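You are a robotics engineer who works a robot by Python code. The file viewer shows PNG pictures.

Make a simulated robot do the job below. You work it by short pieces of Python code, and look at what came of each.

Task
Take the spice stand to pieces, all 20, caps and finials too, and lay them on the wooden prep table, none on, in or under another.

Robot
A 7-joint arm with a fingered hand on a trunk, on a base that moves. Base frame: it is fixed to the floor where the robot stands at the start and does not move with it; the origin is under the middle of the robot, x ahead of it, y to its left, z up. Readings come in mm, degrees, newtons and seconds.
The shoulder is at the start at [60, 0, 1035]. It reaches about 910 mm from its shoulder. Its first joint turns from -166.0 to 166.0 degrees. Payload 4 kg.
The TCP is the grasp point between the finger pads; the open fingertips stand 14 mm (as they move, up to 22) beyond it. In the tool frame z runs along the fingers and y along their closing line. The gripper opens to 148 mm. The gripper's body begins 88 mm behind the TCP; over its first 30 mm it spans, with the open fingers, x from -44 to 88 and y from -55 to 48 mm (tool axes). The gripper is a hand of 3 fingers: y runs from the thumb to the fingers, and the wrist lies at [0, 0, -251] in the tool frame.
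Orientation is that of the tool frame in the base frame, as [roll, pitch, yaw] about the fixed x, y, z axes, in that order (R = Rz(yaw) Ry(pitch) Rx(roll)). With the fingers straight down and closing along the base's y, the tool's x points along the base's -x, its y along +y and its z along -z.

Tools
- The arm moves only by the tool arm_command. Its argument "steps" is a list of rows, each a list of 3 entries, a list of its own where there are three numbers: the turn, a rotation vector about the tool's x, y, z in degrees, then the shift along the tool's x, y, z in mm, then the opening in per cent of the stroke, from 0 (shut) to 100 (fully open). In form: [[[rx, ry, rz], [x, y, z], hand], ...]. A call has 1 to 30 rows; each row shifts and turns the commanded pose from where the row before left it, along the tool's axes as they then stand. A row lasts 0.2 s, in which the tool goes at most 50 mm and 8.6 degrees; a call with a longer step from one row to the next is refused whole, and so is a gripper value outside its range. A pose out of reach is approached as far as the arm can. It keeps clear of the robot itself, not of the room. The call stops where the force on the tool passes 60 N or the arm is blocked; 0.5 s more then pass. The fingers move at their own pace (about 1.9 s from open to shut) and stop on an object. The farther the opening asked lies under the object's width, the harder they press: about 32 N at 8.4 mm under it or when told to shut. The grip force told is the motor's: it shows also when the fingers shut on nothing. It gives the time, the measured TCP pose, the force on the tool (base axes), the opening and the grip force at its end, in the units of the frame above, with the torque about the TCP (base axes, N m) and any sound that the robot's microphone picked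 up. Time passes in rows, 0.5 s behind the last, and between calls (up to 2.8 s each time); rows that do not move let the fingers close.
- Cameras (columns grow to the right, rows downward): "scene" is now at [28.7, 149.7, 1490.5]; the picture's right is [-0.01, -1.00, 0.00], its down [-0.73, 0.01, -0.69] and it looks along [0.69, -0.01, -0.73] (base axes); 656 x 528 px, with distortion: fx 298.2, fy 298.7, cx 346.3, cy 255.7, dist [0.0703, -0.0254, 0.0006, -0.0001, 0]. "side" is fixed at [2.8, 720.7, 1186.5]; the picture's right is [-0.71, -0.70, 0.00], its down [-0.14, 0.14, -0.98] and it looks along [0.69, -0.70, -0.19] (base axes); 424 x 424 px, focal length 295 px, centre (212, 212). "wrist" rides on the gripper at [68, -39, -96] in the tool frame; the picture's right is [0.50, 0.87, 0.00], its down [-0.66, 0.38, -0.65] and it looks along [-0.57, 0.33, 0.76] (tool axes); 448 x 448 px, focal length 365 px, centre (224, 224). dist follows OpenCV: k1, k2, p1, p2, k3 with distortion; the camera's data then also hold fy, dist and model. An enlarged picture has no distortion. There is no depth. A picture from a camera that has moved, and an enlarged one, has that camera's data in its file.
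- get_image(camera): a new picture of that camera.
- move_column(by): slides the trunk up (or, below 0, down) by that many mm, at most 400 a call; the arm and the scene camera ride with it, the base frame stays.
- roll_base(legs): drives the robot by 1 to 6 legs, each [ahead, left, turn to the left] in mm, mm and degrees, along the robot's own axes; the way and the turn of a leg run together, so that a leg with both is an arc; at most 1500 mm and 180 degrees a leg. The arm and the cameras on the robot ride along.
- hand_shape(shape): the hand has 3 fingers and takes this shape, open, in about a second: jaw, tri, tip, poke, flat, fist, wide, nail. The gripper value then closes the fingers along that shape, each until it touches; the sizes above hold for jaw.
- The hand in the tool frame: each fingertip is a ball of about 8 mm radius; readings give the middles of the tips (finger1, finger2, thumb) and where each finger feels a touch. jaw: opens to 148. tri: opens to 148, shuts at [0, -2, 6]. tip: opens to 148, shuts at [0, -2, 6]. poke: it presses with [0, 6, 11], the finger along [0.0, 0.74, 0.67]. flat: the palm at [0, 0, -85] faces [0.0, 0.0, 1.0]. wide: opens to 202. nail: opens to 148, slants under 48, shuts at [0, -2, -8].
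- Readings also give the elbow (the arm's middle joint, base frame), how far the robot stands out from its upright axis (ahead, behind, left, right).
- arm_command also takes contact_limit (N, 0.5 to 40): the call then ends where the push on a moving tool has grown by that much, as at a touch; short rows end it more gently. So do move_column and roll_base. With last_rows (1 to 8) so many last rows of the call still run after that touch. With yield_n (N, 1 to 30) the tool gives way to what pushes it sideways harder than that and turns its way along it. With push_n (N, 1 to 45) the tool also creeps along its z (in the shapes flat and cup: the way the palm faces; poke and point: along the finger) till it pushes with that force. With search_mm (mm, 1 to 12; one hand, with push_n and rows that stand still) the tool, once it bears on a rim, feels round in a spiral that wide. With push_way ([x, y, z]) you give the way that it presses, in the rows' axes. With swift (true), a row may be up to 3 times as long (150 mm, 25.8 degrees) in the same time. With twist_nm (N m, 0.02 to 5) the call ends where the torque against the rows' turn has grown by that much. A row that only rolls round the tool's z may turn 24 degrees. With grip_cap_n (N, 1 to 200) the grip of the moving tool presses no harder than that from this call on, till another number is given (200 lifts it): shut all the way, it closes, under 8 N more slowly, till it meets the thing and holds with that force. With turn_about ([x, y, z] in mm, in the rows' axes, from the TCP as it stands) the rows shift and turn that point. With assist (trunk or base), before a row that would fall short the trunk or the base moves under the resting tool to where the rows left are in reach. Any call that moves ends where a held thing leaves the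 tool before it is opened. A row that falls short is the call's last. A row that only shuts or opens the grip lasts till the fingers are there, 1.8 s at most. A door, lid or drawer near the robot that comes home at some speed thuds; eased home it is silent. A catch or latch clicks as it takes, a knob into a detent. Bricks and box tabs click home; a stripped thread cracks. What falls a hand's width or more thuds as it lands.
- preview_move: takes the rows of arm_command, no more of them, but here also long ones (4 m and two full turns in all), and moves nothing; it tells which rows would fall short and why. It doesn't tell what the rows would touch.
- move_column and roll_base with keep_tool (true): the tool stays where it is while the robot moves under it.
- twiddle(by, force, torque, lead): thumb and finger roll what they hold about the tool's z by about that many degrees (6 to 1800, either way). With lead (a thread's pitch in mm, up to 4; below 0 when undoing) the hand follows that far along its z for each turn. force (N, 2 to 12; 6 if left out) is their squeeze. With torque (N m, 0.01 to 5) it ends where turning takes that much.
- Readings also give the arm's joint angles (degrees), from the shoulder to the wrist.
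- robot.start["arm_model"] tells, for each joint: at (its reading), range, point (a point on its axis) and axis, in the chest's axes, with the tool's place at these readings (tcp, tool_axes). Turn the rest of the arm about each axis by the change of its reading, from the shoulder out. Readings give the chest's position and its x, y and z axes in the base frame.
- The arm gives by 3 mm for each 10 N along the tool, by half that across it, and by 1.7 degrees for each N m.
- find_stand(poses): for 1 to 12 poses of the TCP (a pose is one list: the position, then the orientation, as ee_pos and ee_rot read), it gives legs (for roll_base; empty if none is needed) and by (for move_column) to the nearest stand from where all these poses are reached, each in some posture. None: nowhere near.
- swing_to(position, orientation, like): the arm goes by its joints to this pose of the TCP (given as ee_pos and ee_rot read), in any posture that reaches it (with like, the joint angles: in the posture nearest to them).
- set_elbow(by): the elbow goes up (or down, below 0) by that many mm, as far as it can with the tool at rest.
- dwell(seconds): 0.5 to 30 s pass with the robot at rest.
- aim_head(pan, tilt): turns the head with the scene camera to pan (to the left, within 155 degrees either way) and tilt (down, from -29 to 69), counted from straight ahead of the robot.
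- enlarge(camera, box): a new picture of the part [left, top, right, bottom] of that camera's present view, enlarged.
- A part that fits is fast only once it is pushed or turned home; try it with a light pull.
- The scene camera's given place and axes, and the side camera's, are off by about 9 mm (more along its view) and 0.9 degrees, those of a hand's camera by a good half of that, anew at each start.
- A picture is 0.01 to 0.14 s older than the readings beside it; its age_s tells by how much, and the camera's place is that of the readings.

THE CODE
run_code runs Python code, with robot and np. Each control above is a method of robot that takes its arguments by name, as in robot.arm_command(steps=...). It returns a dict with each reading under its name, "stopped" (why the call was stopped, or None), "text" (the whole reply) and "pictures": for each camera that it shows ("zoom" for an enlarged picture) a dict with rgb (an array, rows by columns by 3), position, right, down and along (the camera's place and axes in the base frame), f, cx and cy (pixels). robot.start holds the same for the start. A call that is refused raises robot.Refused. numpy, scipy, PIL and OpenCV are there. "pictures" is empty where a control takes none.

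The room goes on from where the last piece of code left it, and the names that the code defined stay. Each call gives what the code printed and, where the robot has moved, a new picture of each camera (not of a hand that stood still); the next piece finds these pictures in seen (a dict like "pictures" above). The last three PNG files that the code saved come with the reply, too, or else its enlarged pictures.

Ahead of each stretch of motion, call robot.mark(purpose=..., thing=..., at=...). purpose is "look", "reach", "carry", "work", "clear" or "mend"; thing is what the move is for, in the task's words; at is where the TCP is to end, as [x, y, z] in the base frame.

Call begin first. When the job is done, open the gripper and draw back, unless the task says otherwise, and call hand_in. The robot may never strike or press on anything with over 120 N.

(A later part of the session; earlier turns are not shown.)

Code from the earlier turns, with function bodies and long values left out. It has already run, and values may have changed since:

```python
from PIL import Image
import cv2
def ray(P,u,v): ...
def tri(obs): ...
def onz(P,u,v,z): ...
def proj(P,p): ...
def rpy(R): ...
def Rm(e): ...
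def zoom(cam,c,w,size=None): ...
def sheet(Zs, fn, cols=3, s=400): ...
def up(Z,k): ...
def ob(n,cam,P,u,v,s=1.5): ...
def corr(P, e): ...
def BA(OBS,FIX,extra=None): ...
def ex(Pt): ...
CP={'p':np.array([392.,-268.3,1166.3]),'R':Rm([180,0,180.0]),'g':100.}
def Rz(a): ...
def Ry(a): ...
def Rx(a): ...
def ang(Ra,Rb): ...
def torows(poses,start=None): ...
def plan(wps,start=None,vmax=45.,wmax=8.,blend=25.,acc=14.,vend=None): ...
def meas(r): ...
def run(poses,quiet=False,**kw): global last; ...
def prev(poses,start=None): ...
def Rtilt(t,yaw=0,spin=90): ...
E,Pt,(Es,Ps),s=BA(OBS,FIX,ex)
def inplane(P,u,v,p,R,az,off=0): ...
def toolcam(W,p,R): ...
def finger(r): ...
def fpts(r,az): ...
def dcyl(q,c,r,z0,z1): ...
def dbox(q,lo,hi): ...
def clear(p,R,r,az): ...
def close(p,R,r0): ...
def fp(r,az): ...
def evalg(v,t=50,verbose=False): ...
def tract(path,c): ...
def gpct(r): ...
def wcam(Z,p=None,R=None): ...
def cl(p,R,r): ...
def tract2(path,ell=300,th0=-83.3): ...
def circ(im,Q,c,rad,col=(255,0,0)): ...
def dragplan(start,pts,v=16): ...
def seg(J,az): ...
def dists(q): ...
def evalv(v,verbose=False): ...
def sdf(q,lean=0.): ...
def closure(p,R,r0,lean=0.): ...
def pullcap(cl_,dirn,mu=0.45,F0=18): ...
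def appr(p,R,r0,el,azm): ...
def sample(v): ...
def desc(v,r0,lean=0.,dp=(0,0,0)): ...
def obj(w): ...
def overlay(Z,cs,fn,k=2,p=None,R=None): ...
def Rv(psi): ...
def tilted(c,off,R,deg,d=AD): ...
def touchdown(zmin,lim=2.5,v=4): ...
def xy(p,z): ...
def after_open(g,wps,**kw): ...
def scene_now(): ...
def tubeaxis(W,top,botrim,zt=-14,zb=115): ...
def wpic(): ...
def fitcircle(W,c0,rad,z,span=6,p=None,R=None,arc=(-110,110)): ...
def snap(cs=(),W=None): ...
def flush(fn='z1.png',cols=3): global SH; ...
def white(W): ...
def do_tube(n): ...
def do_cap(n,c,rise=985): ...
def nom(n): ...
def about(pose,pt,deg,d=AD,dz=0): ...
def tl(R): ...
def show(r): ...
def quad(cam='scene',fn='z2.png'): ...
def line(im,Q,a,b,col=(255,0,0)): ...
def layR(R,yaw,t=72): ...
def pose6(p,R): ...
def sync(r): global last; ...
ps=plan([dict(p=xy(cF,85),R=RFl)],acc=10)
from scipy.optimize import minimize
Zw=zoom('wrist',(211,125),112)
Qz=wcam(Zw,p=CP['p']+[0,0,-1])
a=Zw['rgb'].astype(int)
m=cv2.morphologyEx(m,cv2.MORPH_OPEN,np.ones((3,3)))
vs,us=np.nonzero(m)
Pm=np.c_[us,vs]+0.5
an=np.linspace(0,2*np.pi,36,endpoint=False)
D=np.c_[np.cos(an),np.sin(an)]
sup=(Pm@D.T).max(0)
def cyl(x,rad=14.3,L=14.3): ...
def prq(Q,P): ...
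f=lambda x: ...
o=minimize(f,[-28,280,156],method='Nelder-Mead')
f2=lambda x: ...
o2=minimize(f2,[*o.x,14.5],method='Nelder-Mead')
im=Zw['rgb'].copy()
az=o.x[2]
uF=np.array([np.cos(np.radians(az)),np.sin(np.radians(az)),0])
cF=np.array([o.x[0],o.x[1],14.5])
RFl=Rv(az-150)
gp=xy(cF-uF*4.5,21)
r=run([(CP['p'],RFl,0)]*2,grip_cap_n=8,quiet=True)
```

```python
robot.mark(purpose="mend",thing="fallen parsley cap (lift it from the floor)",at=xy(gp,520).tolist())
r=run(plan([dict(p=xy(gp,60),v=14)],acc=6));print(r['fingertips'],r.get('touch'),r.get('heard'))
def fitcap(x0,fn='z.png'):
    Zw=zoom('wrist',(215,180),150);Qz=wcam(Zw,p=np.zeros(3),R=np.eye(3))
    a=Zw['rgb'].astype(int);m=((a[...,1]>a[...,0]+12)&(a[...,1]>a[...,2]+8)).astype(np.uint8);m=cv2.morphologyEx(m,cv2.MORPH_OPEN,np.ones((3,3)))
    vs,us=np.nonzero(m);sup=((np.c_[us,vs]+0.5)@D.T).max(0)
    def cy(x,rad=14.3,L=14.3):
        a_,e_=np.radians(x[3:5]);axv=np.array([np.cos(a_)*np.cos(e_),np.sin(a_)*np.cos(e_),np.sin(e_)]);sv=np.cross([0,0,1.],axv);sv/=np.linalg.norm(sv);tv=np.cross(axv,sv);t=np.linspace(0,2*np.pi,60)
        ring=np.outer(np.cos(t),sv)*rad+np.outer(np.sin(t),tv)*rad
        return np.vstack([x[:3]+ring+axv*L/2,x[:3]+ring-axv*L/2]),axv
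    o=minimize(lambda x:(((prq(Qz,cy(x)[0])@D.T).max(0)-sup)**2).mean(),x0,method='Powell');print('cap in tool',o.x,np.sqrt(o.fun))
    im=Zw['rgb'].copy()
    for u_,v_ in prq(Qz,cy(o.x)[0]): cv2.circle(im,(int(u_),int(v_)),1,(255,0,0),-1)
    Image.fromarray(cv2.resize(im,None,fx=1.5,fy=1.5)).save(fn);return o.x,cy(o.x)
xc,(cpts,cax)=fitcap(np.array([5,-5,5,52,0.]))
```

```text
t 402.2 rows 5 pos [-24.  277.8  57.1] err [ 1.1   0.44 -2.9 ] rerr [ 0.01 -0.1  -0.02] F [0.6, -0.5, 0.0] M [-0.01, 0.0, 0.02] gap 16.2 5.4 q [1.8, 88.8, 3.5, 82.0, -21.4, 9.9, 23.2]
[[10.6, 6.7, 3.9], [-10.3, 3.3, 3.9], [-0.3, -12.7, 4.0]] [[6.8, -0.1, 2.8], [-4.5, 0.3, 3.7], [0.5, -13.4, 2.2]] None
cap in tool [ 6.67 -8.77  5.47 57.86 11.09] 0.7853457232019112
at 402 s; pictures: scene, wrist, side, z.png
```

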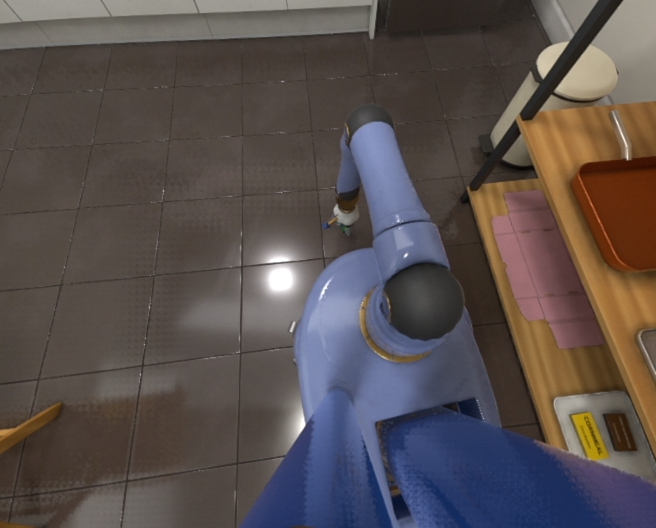

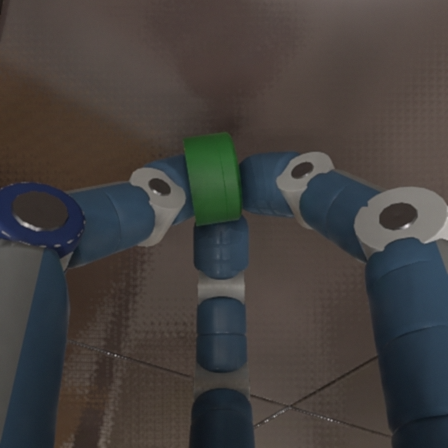

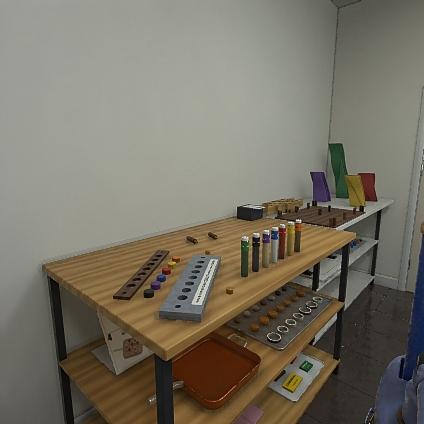

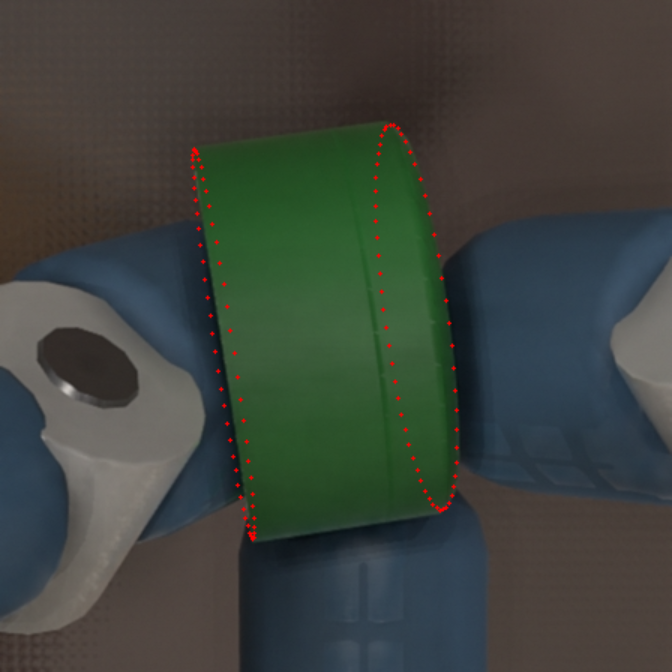

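```python
robot.mark(purpose="carry",thing="parsley cap",at=[570,-450,818])
r=run(plan([dict(p=xy(gp,515),v=42)],acc=9));print(r['fingertips'],r.get('heard'))
ok=not r['stopped']
for by in (400,90):
    if ok: r=robot.move_column(by=by);sync(r);ok=not r['stopped'];print(r['ee_pos'],r['finger_gap'],r.get('heard'),r['stopped'])
if ok and r['ee_pos'][2]>990:
    r=robot.roll_base(legs=[[0,0,-105]]);sync(r);print(r['text'])
    r=robot.aim_head(pan=0,tilt=48)
    xc,(cpts,cax)=fitcap(xc)
```

```text
t 405.5 rows 15 pos [-23.9 277.2 514.4] err [ 1.2  -0.16 -0.6 ] rerr [0.1  0.01 0.18] F [1.3, 0.6, 0.6] M [-0.02, 0.02, -0.02] gap 14.9 5.5 q [17.2, 22.7, 22.3, 109.7, -11.2, 49.6, 14.5]
[[11.1, 5.2, 4.0], [-10.3, 3.3, 3.9], [0.5, -12.0, 4.3]] None
[-24.4, 277.9, 913.2] 14.8 None None
[-23.4, 277.7, 1004.6] 14.6 None None
time: 417.2
ee_pos: [527.4, -285.6, 1004.3]
ee_rot: [179.9, 0.0, 75.5]
wrist_force: [-0.3, -0.3, -0.2]
moment: [0.01, 0.0, 0.0]
finger_gap: 14.6
gripper_force: 5.2
shape: jaw
fingertips: [[11.1, 5.2, 4.0], [-9.8, 3.7, 4.2], [0.5, -12.0, 4.3]]
touch: [[7.9, -0.2, 3.9], [-4.7, 0.1, 3.9], [-0.1, -13.3, 3.1]]
joint angles: [17.7, 22.9, 22.9, 109.6, -11.5, 49.8, 14.8]
elbow: [256.9, -276.8, 1437.0]
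trunk travel left (down, up): [-575.0, 15.0]
robot x, y, heading: [52.5, -199.8, -10.9]
stands out: [535.0, 315.0, 325.0, 318.0]
chest position: [49.2, -201.6, 1140.2]
chest axes: [[0.9819, -0.1896, -0.0001], [0.1896, 0.9819, 0.0], [0.0001, 0.0, 1.0]]
head pan, tilt: [-12.0, 68.8]
cap in tool [ 5.83 -8.41  6.81 57.44 10.67] 0.782774401029376
at 418 s; pictures: scene, wrist, side, z.png
```

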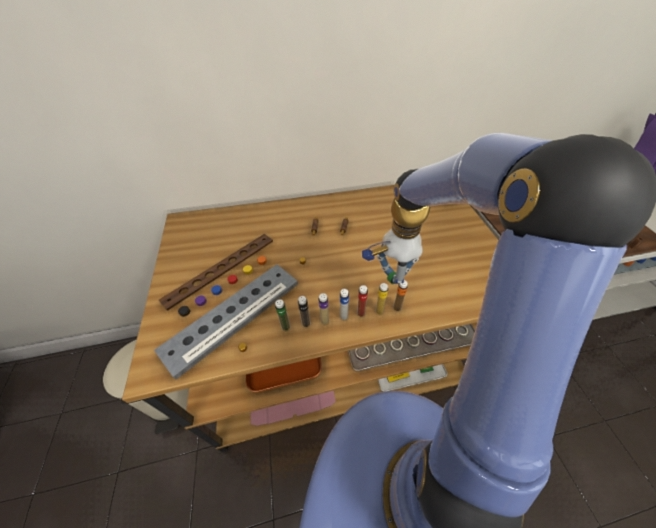

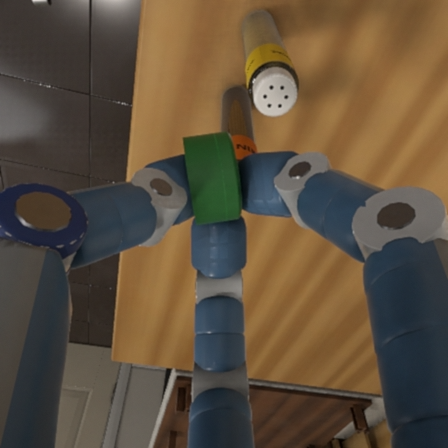

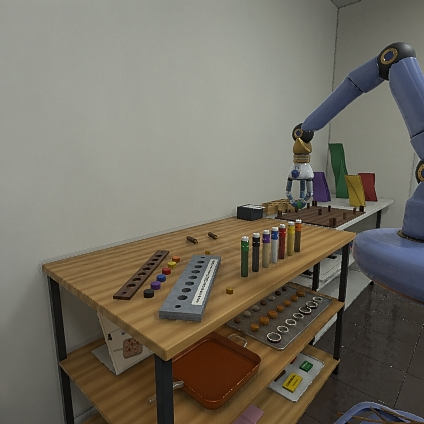

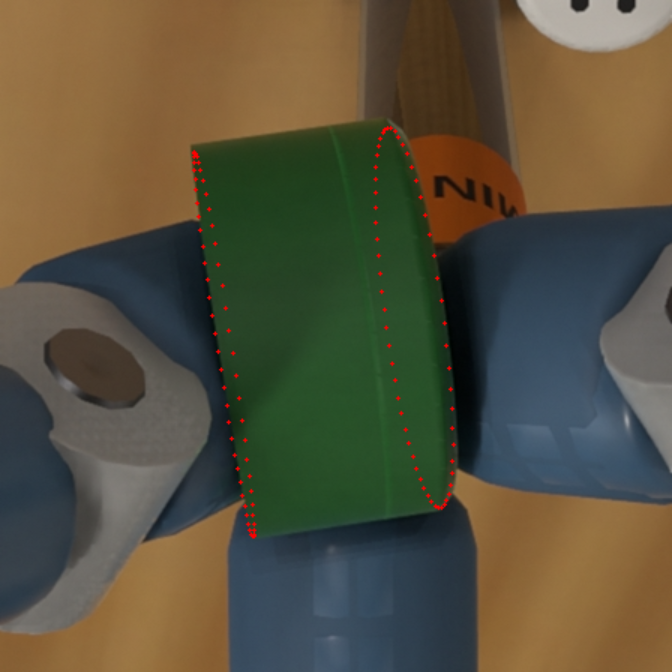

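```python
W=wpic();print('yellow top',onz(wcam(W),275,95,930))
CP['g']=0
h=np.array([0,-1.,0]);psi=-90-(180-xc[3])  # closed face toward -y
Rv0=Rv(psi);print('normal',Rv0@cax)
RPl=tilted(np.zeros(3),np.zeros(3),Rv0,34,d=h)[1];print('normal tilted',RPl@cax)
low=(cpts@RPl.T)[:,2].min()
for nm,az_,rr in (('f1',30,12.5),('f2',150,11),('th',-90,12.5)):
    P_,rad=fpts(rr,az_);print(nm,((P_@RPl.T)[:,2]-rad).min())
print('cap lowest',low)
dC=np.array([565,-465,801-low])
ps=plan([dict(p=xy(dC,990),R=tilted(np.zeros(3),np.zeros(3),Rv0,8,d=h)[1],b=55),dict(p=xy(dC,870),R=RPl,b=0),dict(p=dC+[0,0,12],v=22)],acc=9)
r=prev(ps+[(dC-[0,0,8],RPl,0)])
if 'every row is in reach' in r['text']:
    r=run(ps);print(r['elbow'],r['fingertips'],r.get('heard'))
    if not r['stopped']:
        r=touchdown(dC[2]-5,lim=2,v=4);print(r['fingertips'],r.get('touch'))
    uv=proj(corr(seen['side'],E['side']),dC);Z=zoom('side',uv,40);Image.fromarray(cv2.resize(Z['rgb'],None,fx=1.5,fy=1.5,interpolation=cv2.INTER_CUBIC)).save('z2.png')
    S=scene_now();Z=zoom('scene',proj(corr(S,E['scene']),dC),50);Image.fromarray(Z['rgb']).save('z.png')
```

```text
yellow top [ 547.62 -267.99  930.  ]
normal [ 0.   -0.98 -0.19]
normal tilted [ 0.   -0.71 -0.7 ]
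f1 -19.177780657400152
f2 -12.699383536943156
th -7.08299055233659
cap lowest -18.630354495332814
24 every row is in reach
fingertips at the last pose, as now bent (base frame): [[571.0, -470.0, 803.0], [554.0, -459.0, 810.0], [570.0, -453.0, 814.0]]
t 423.6 rows 23 pos [ 565.4 -463.7  829.7] err [ 0.4   1.3  -1.93] rerr [-0.23  0.22 -0.21] F [0.5, -0.5, 0.2] M [-0.01, 0.0, 0.03] gap 15.1 5.5 q [32.6, 70.3, 5.9, 59.9, 20.3, 73.9, 72.6]
[348.3, -437.7, 1219.4] [[11.1, 5.2, 4.0], [-9.6, 4.1, 3.8], [0.3, -11.0, 4.0]] None
STOPPED stopped in row 5: the force on the tool changed by as much as was asked; the commanded pose now lies on the row's line, as far along as the tool got
touch z [563.7, -462.8, 816.9] [0.7, -0.2, 1.1] True None
[[10.6, 5.5, 3.4], [-9.8, 3.0, 4.5], [-0.2, -11.8, 4.5]] [[8.1, 3.9, 4.0], [-4.9, 0.1, 4.2], [-0.6, -12.6, 3.8]]
at 425 s; pictures: scene, wrist, side, z2.png, z.png
```

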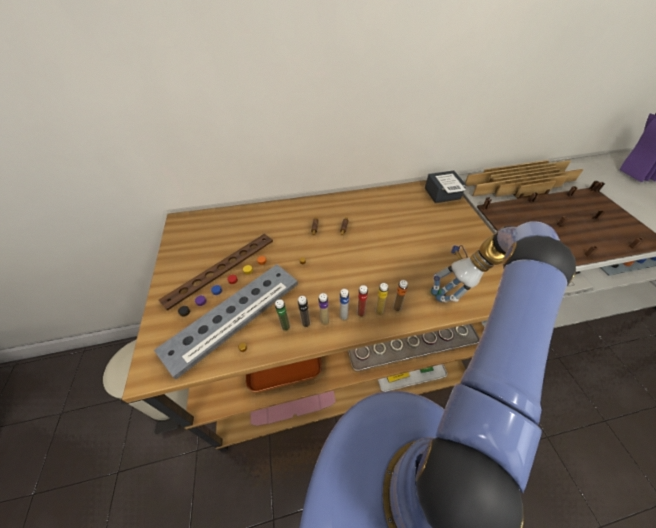

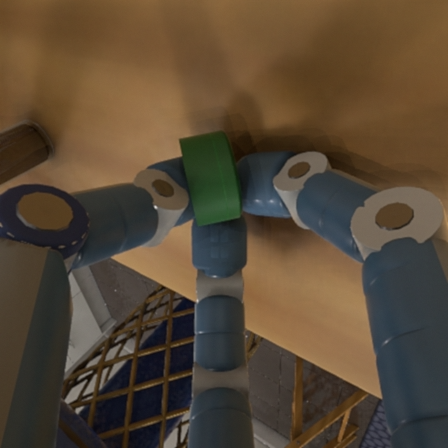

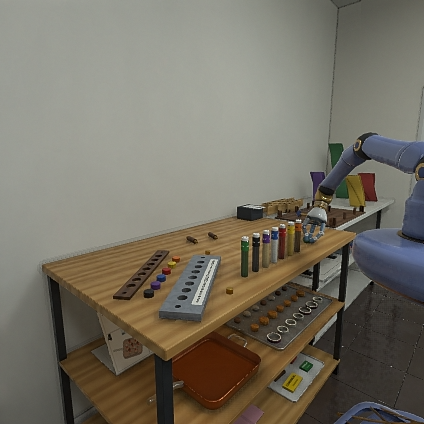

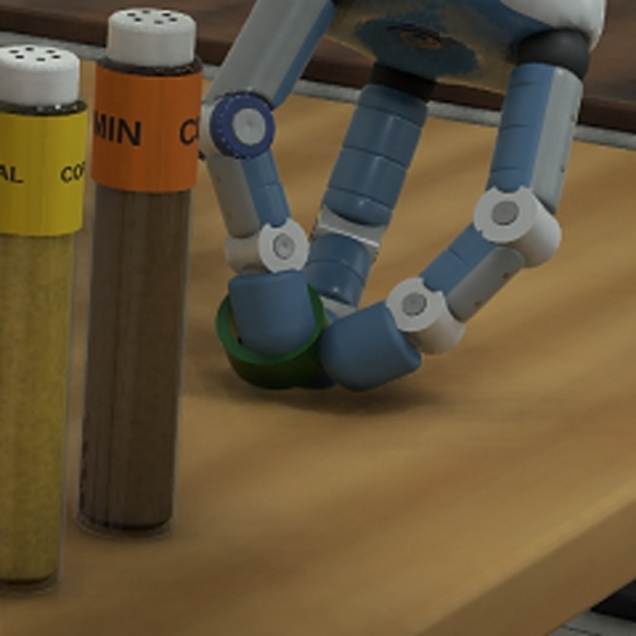

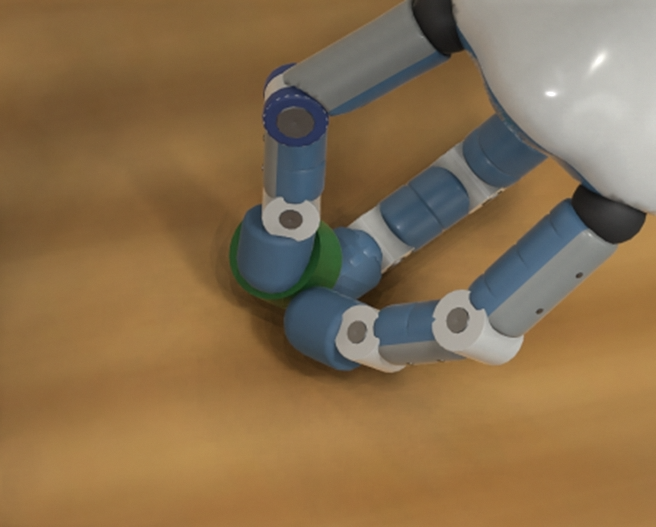

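```python
robot.mark(purpose="clear",thing="parsley cap",at=[565,-490,960])
f1d=RPl@np.array([np.cos(np.radians(30)),np.sin(np.radians(30)),0]);p0_=CP['p'].copy()+[0,0,1.5]
seq=[(15,0),(18,0),(21,1),(24,5),(27,11),(30,18),(32,24),(32,26)]
ps=[(p0_-f1d*(rr-12.5)+h*s_,RPl,gpct(rr)) for rr,s_ in seq]
r=run(ps);print(r['fingertips'],r.get('touch'),r.get('heard'))
uv=proj(corr(seen['side'],E['side']),dC);Z=zoom('side',uv,40);Image.fromarray(cv2.resize(Z['rgb'],None,fx=1.5,fy=1.5,interpolation=cv2.INTER_CUBIC)).save('z2.png')
S=scene_now();Z=zoom('scene',proj(corr(S,E['scene']),dC),50);Image.fromarray(Z['rgb']).save('z.png')
```

```text
t 427.1 rows 8 pos [ 555.8 -474.3  828.4] err [-0.21  2.35  0.32] rerr [-0.27  0.13 -0.21] F [-0.5, -0.5, 0.1] M [-0.01, 0.0, 0.01] gap 48.3 0.0 q [33.7, 70.6, 5.4, 59.5, 20.1, 74.6, 71.4]
[[26.6, 15.3, 6.3], [-27.7, 15.9, 5.9], [-0.4, -31.4, 6.0]] None None
at 427 s; pictures: scene, wrist, side, z2.png, z.png
```

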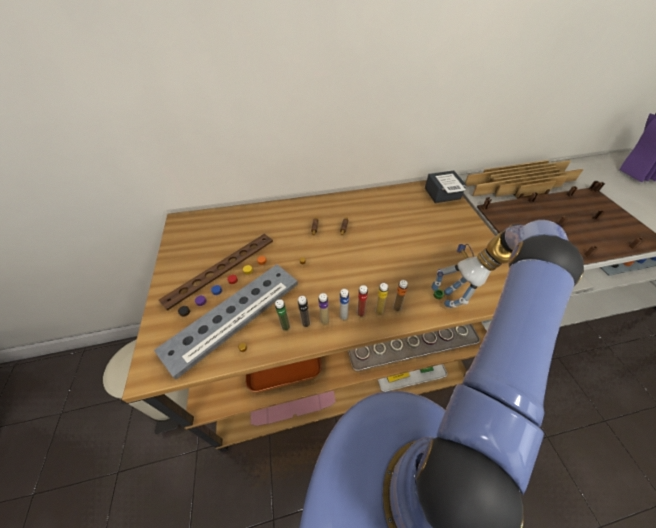

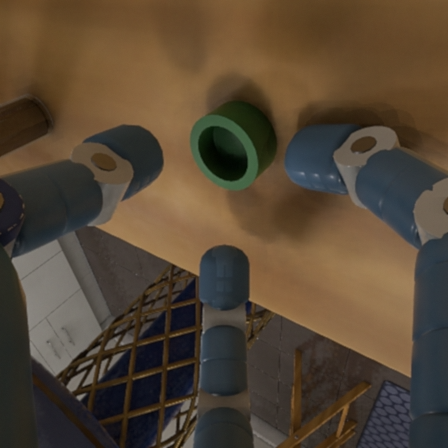

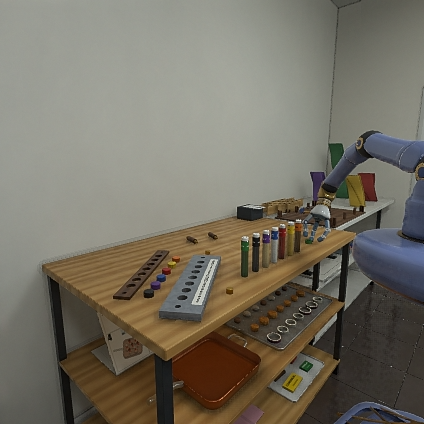

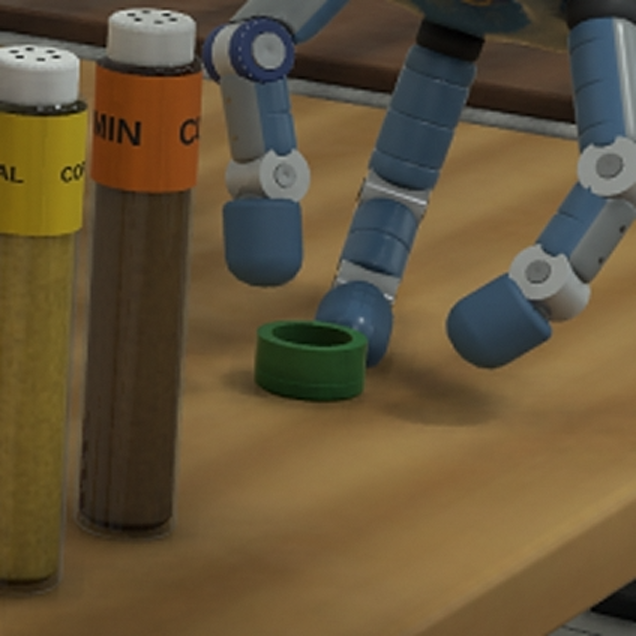

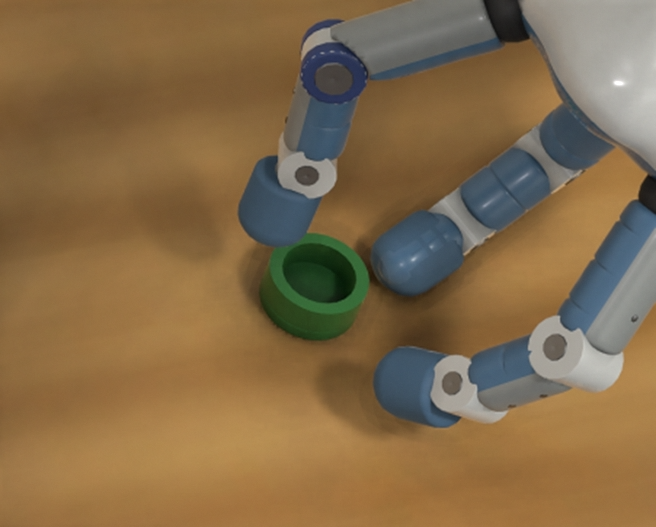

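```python
pe=np.array([450,-570,1030.])
robot.mark(purpose="clear",thing="hand clear of the parts",at=pe.tolist())
ps=plan([dict(p=CP['p']+[-3,-15,60],b=25,v=22),dict(p=pe,R=Rv0,g=100)],acc=9)
r=prev(ps)
if 'every row is in reach' in r['text']:
    r=run(ps);print(r.get('heard'))
Z1=robot.enlarge(camera='scene',box=[125,205,365,400])['pictures']['zoom'];Image.fromarray(cv2.resize(Z1['rgb'],None,fx=1.6,fy=1.6,interpolation=cv2.INTER_CUBIC)).save('z.png')
Z2=robot.enlarge(camera='scene',box=[265,165,505,360])['pictures']['zoom'];Image.fromarray(cv2.resize(Z2['rgb'],None,fx=1.6,fy=1.6,interpolation=cv2.INTER_CUBIC)).save('z1.png')
Z3=robot.enlarge(camera='side',box=[100,150,340,390])['pictures']['zoom'];Image.fromarray(cv2.resize(Z3['rgb'],None,fx=2.2,fy=2.2,interpolation=cv2.INTER_CUBIC)).save('z2.png')
```

```text
11 every row is in reach
fingertips at the last pose, as now bent (base frame): [[464.0, -595.0, 1026.0], [418.0, -567.0, 1026.0], [467.0, -541.0, 1026.0]]
t 429.8 rows 11 pos [ 450.9 -567.9 1031.6] err [0.9 2.1 1.6] rerr [-0.08  0.05 -0.14] F [-0.2, -0.3, 0.4] M [-0.01, -0.01, 0.01] gap 115.4 0.1 q [29.8, 29.2, -7.5, 91.5, 4.1, 59.6, 73.3]
None
at 430 s; pictures: scene, wrist, side, z.png, z1.png, z2.png
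```

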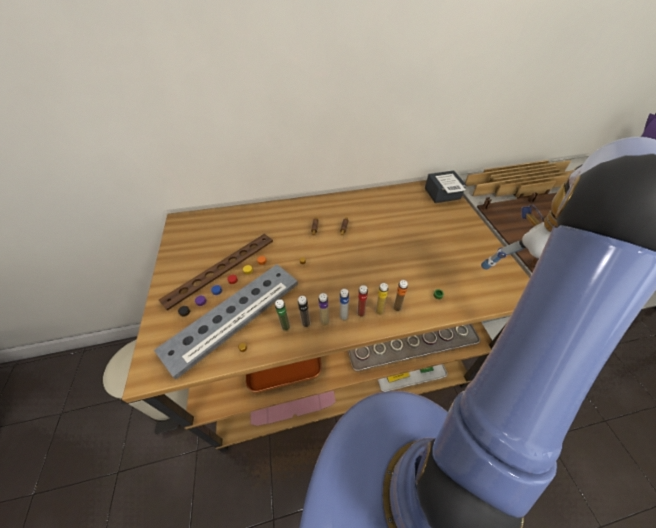

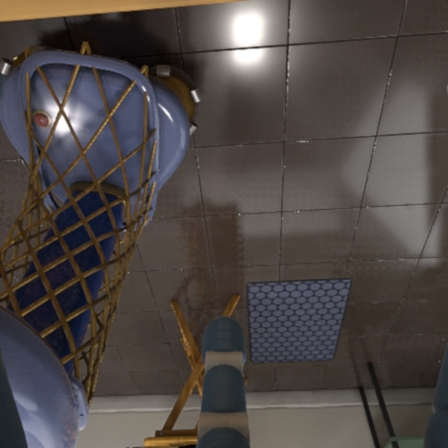

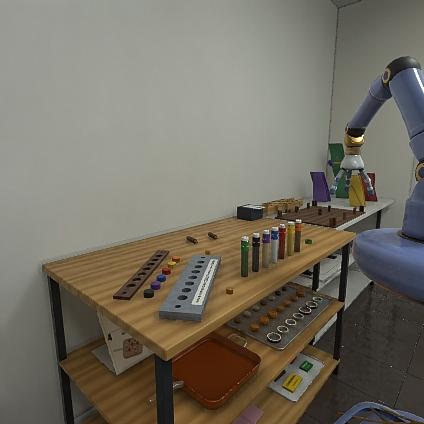

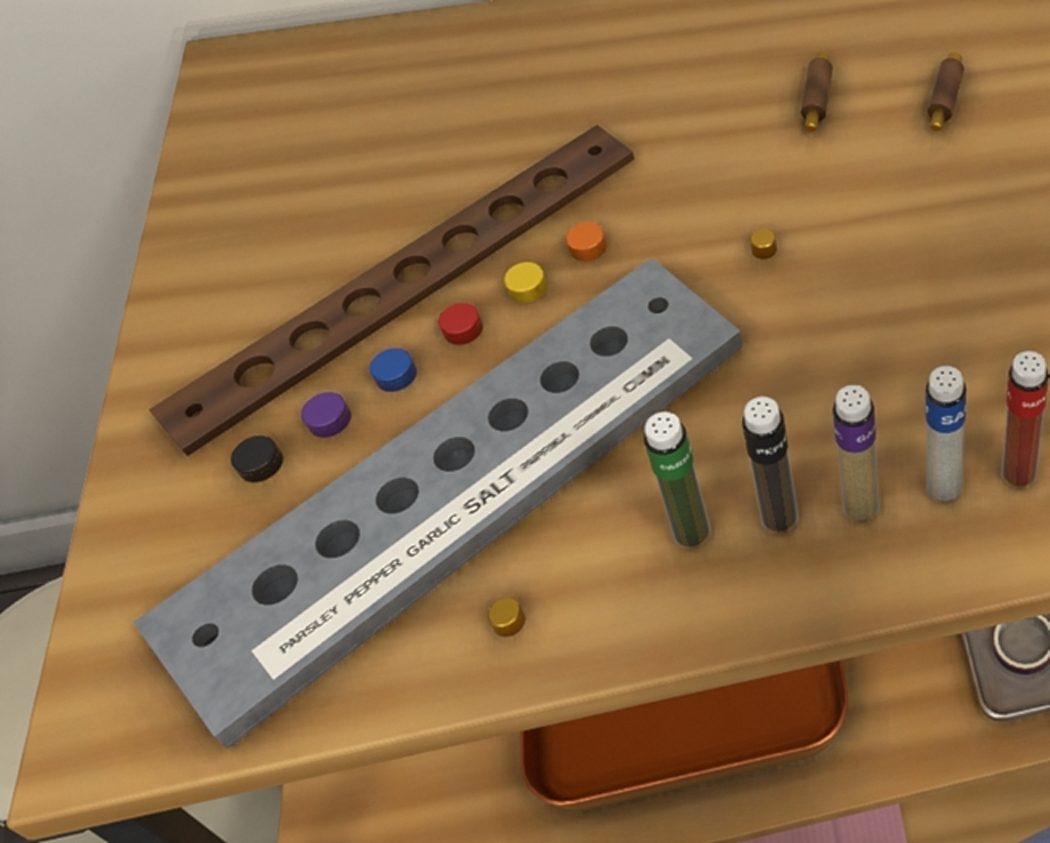

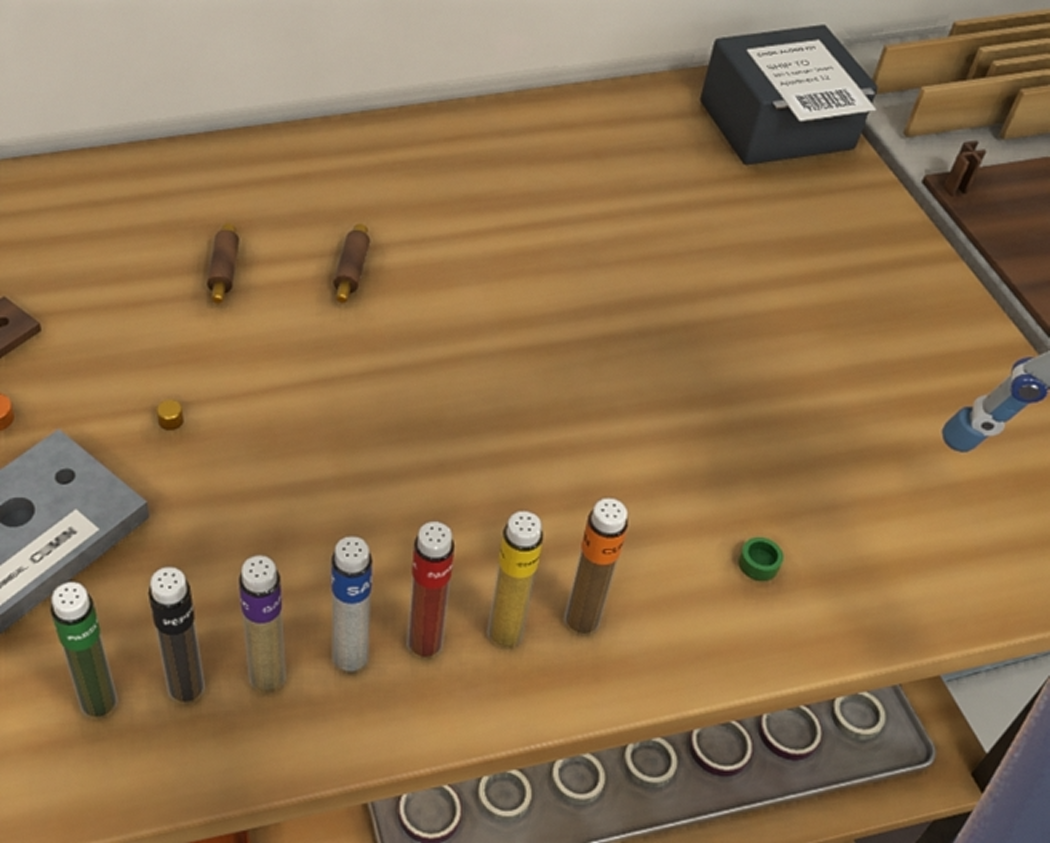

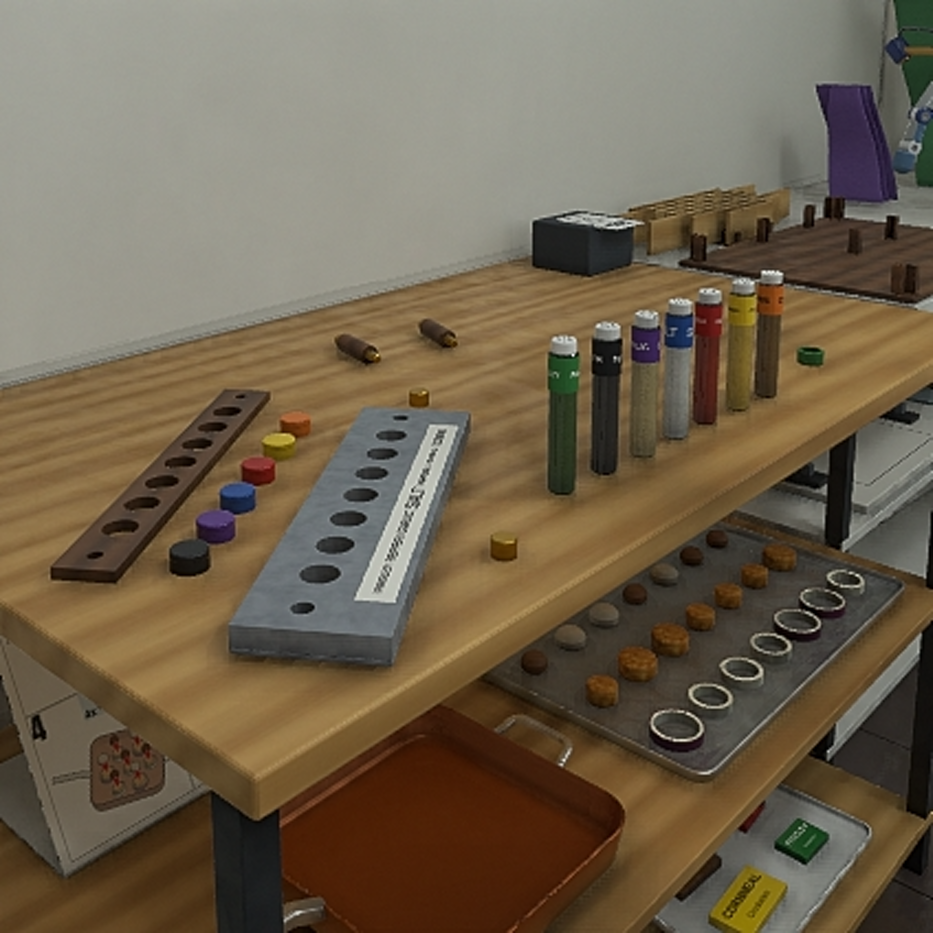

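```python
A=robot.start['pictures']['side']['rgb'];B=robot.get_image(camera='side')['pictures']['side']['rgb']
Image.fromarray(cv2.resize(np.hstack([A[150:,30:],B[150:,30:]]),None,fx=2,fy=2,interpolation=cv2.INTER_CUBIC)).save('z.png')
```

```text
at 430 s; pictures: z.png
```

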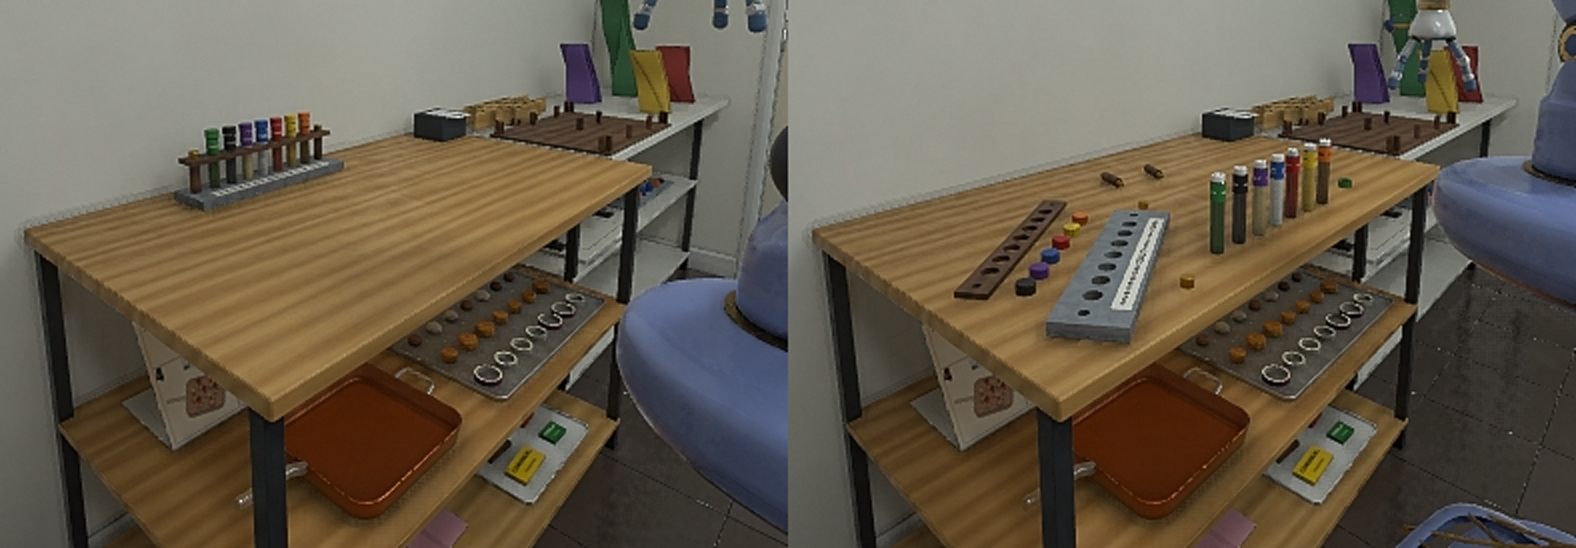

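Request:
hand_in()

```text
Handed in.
```

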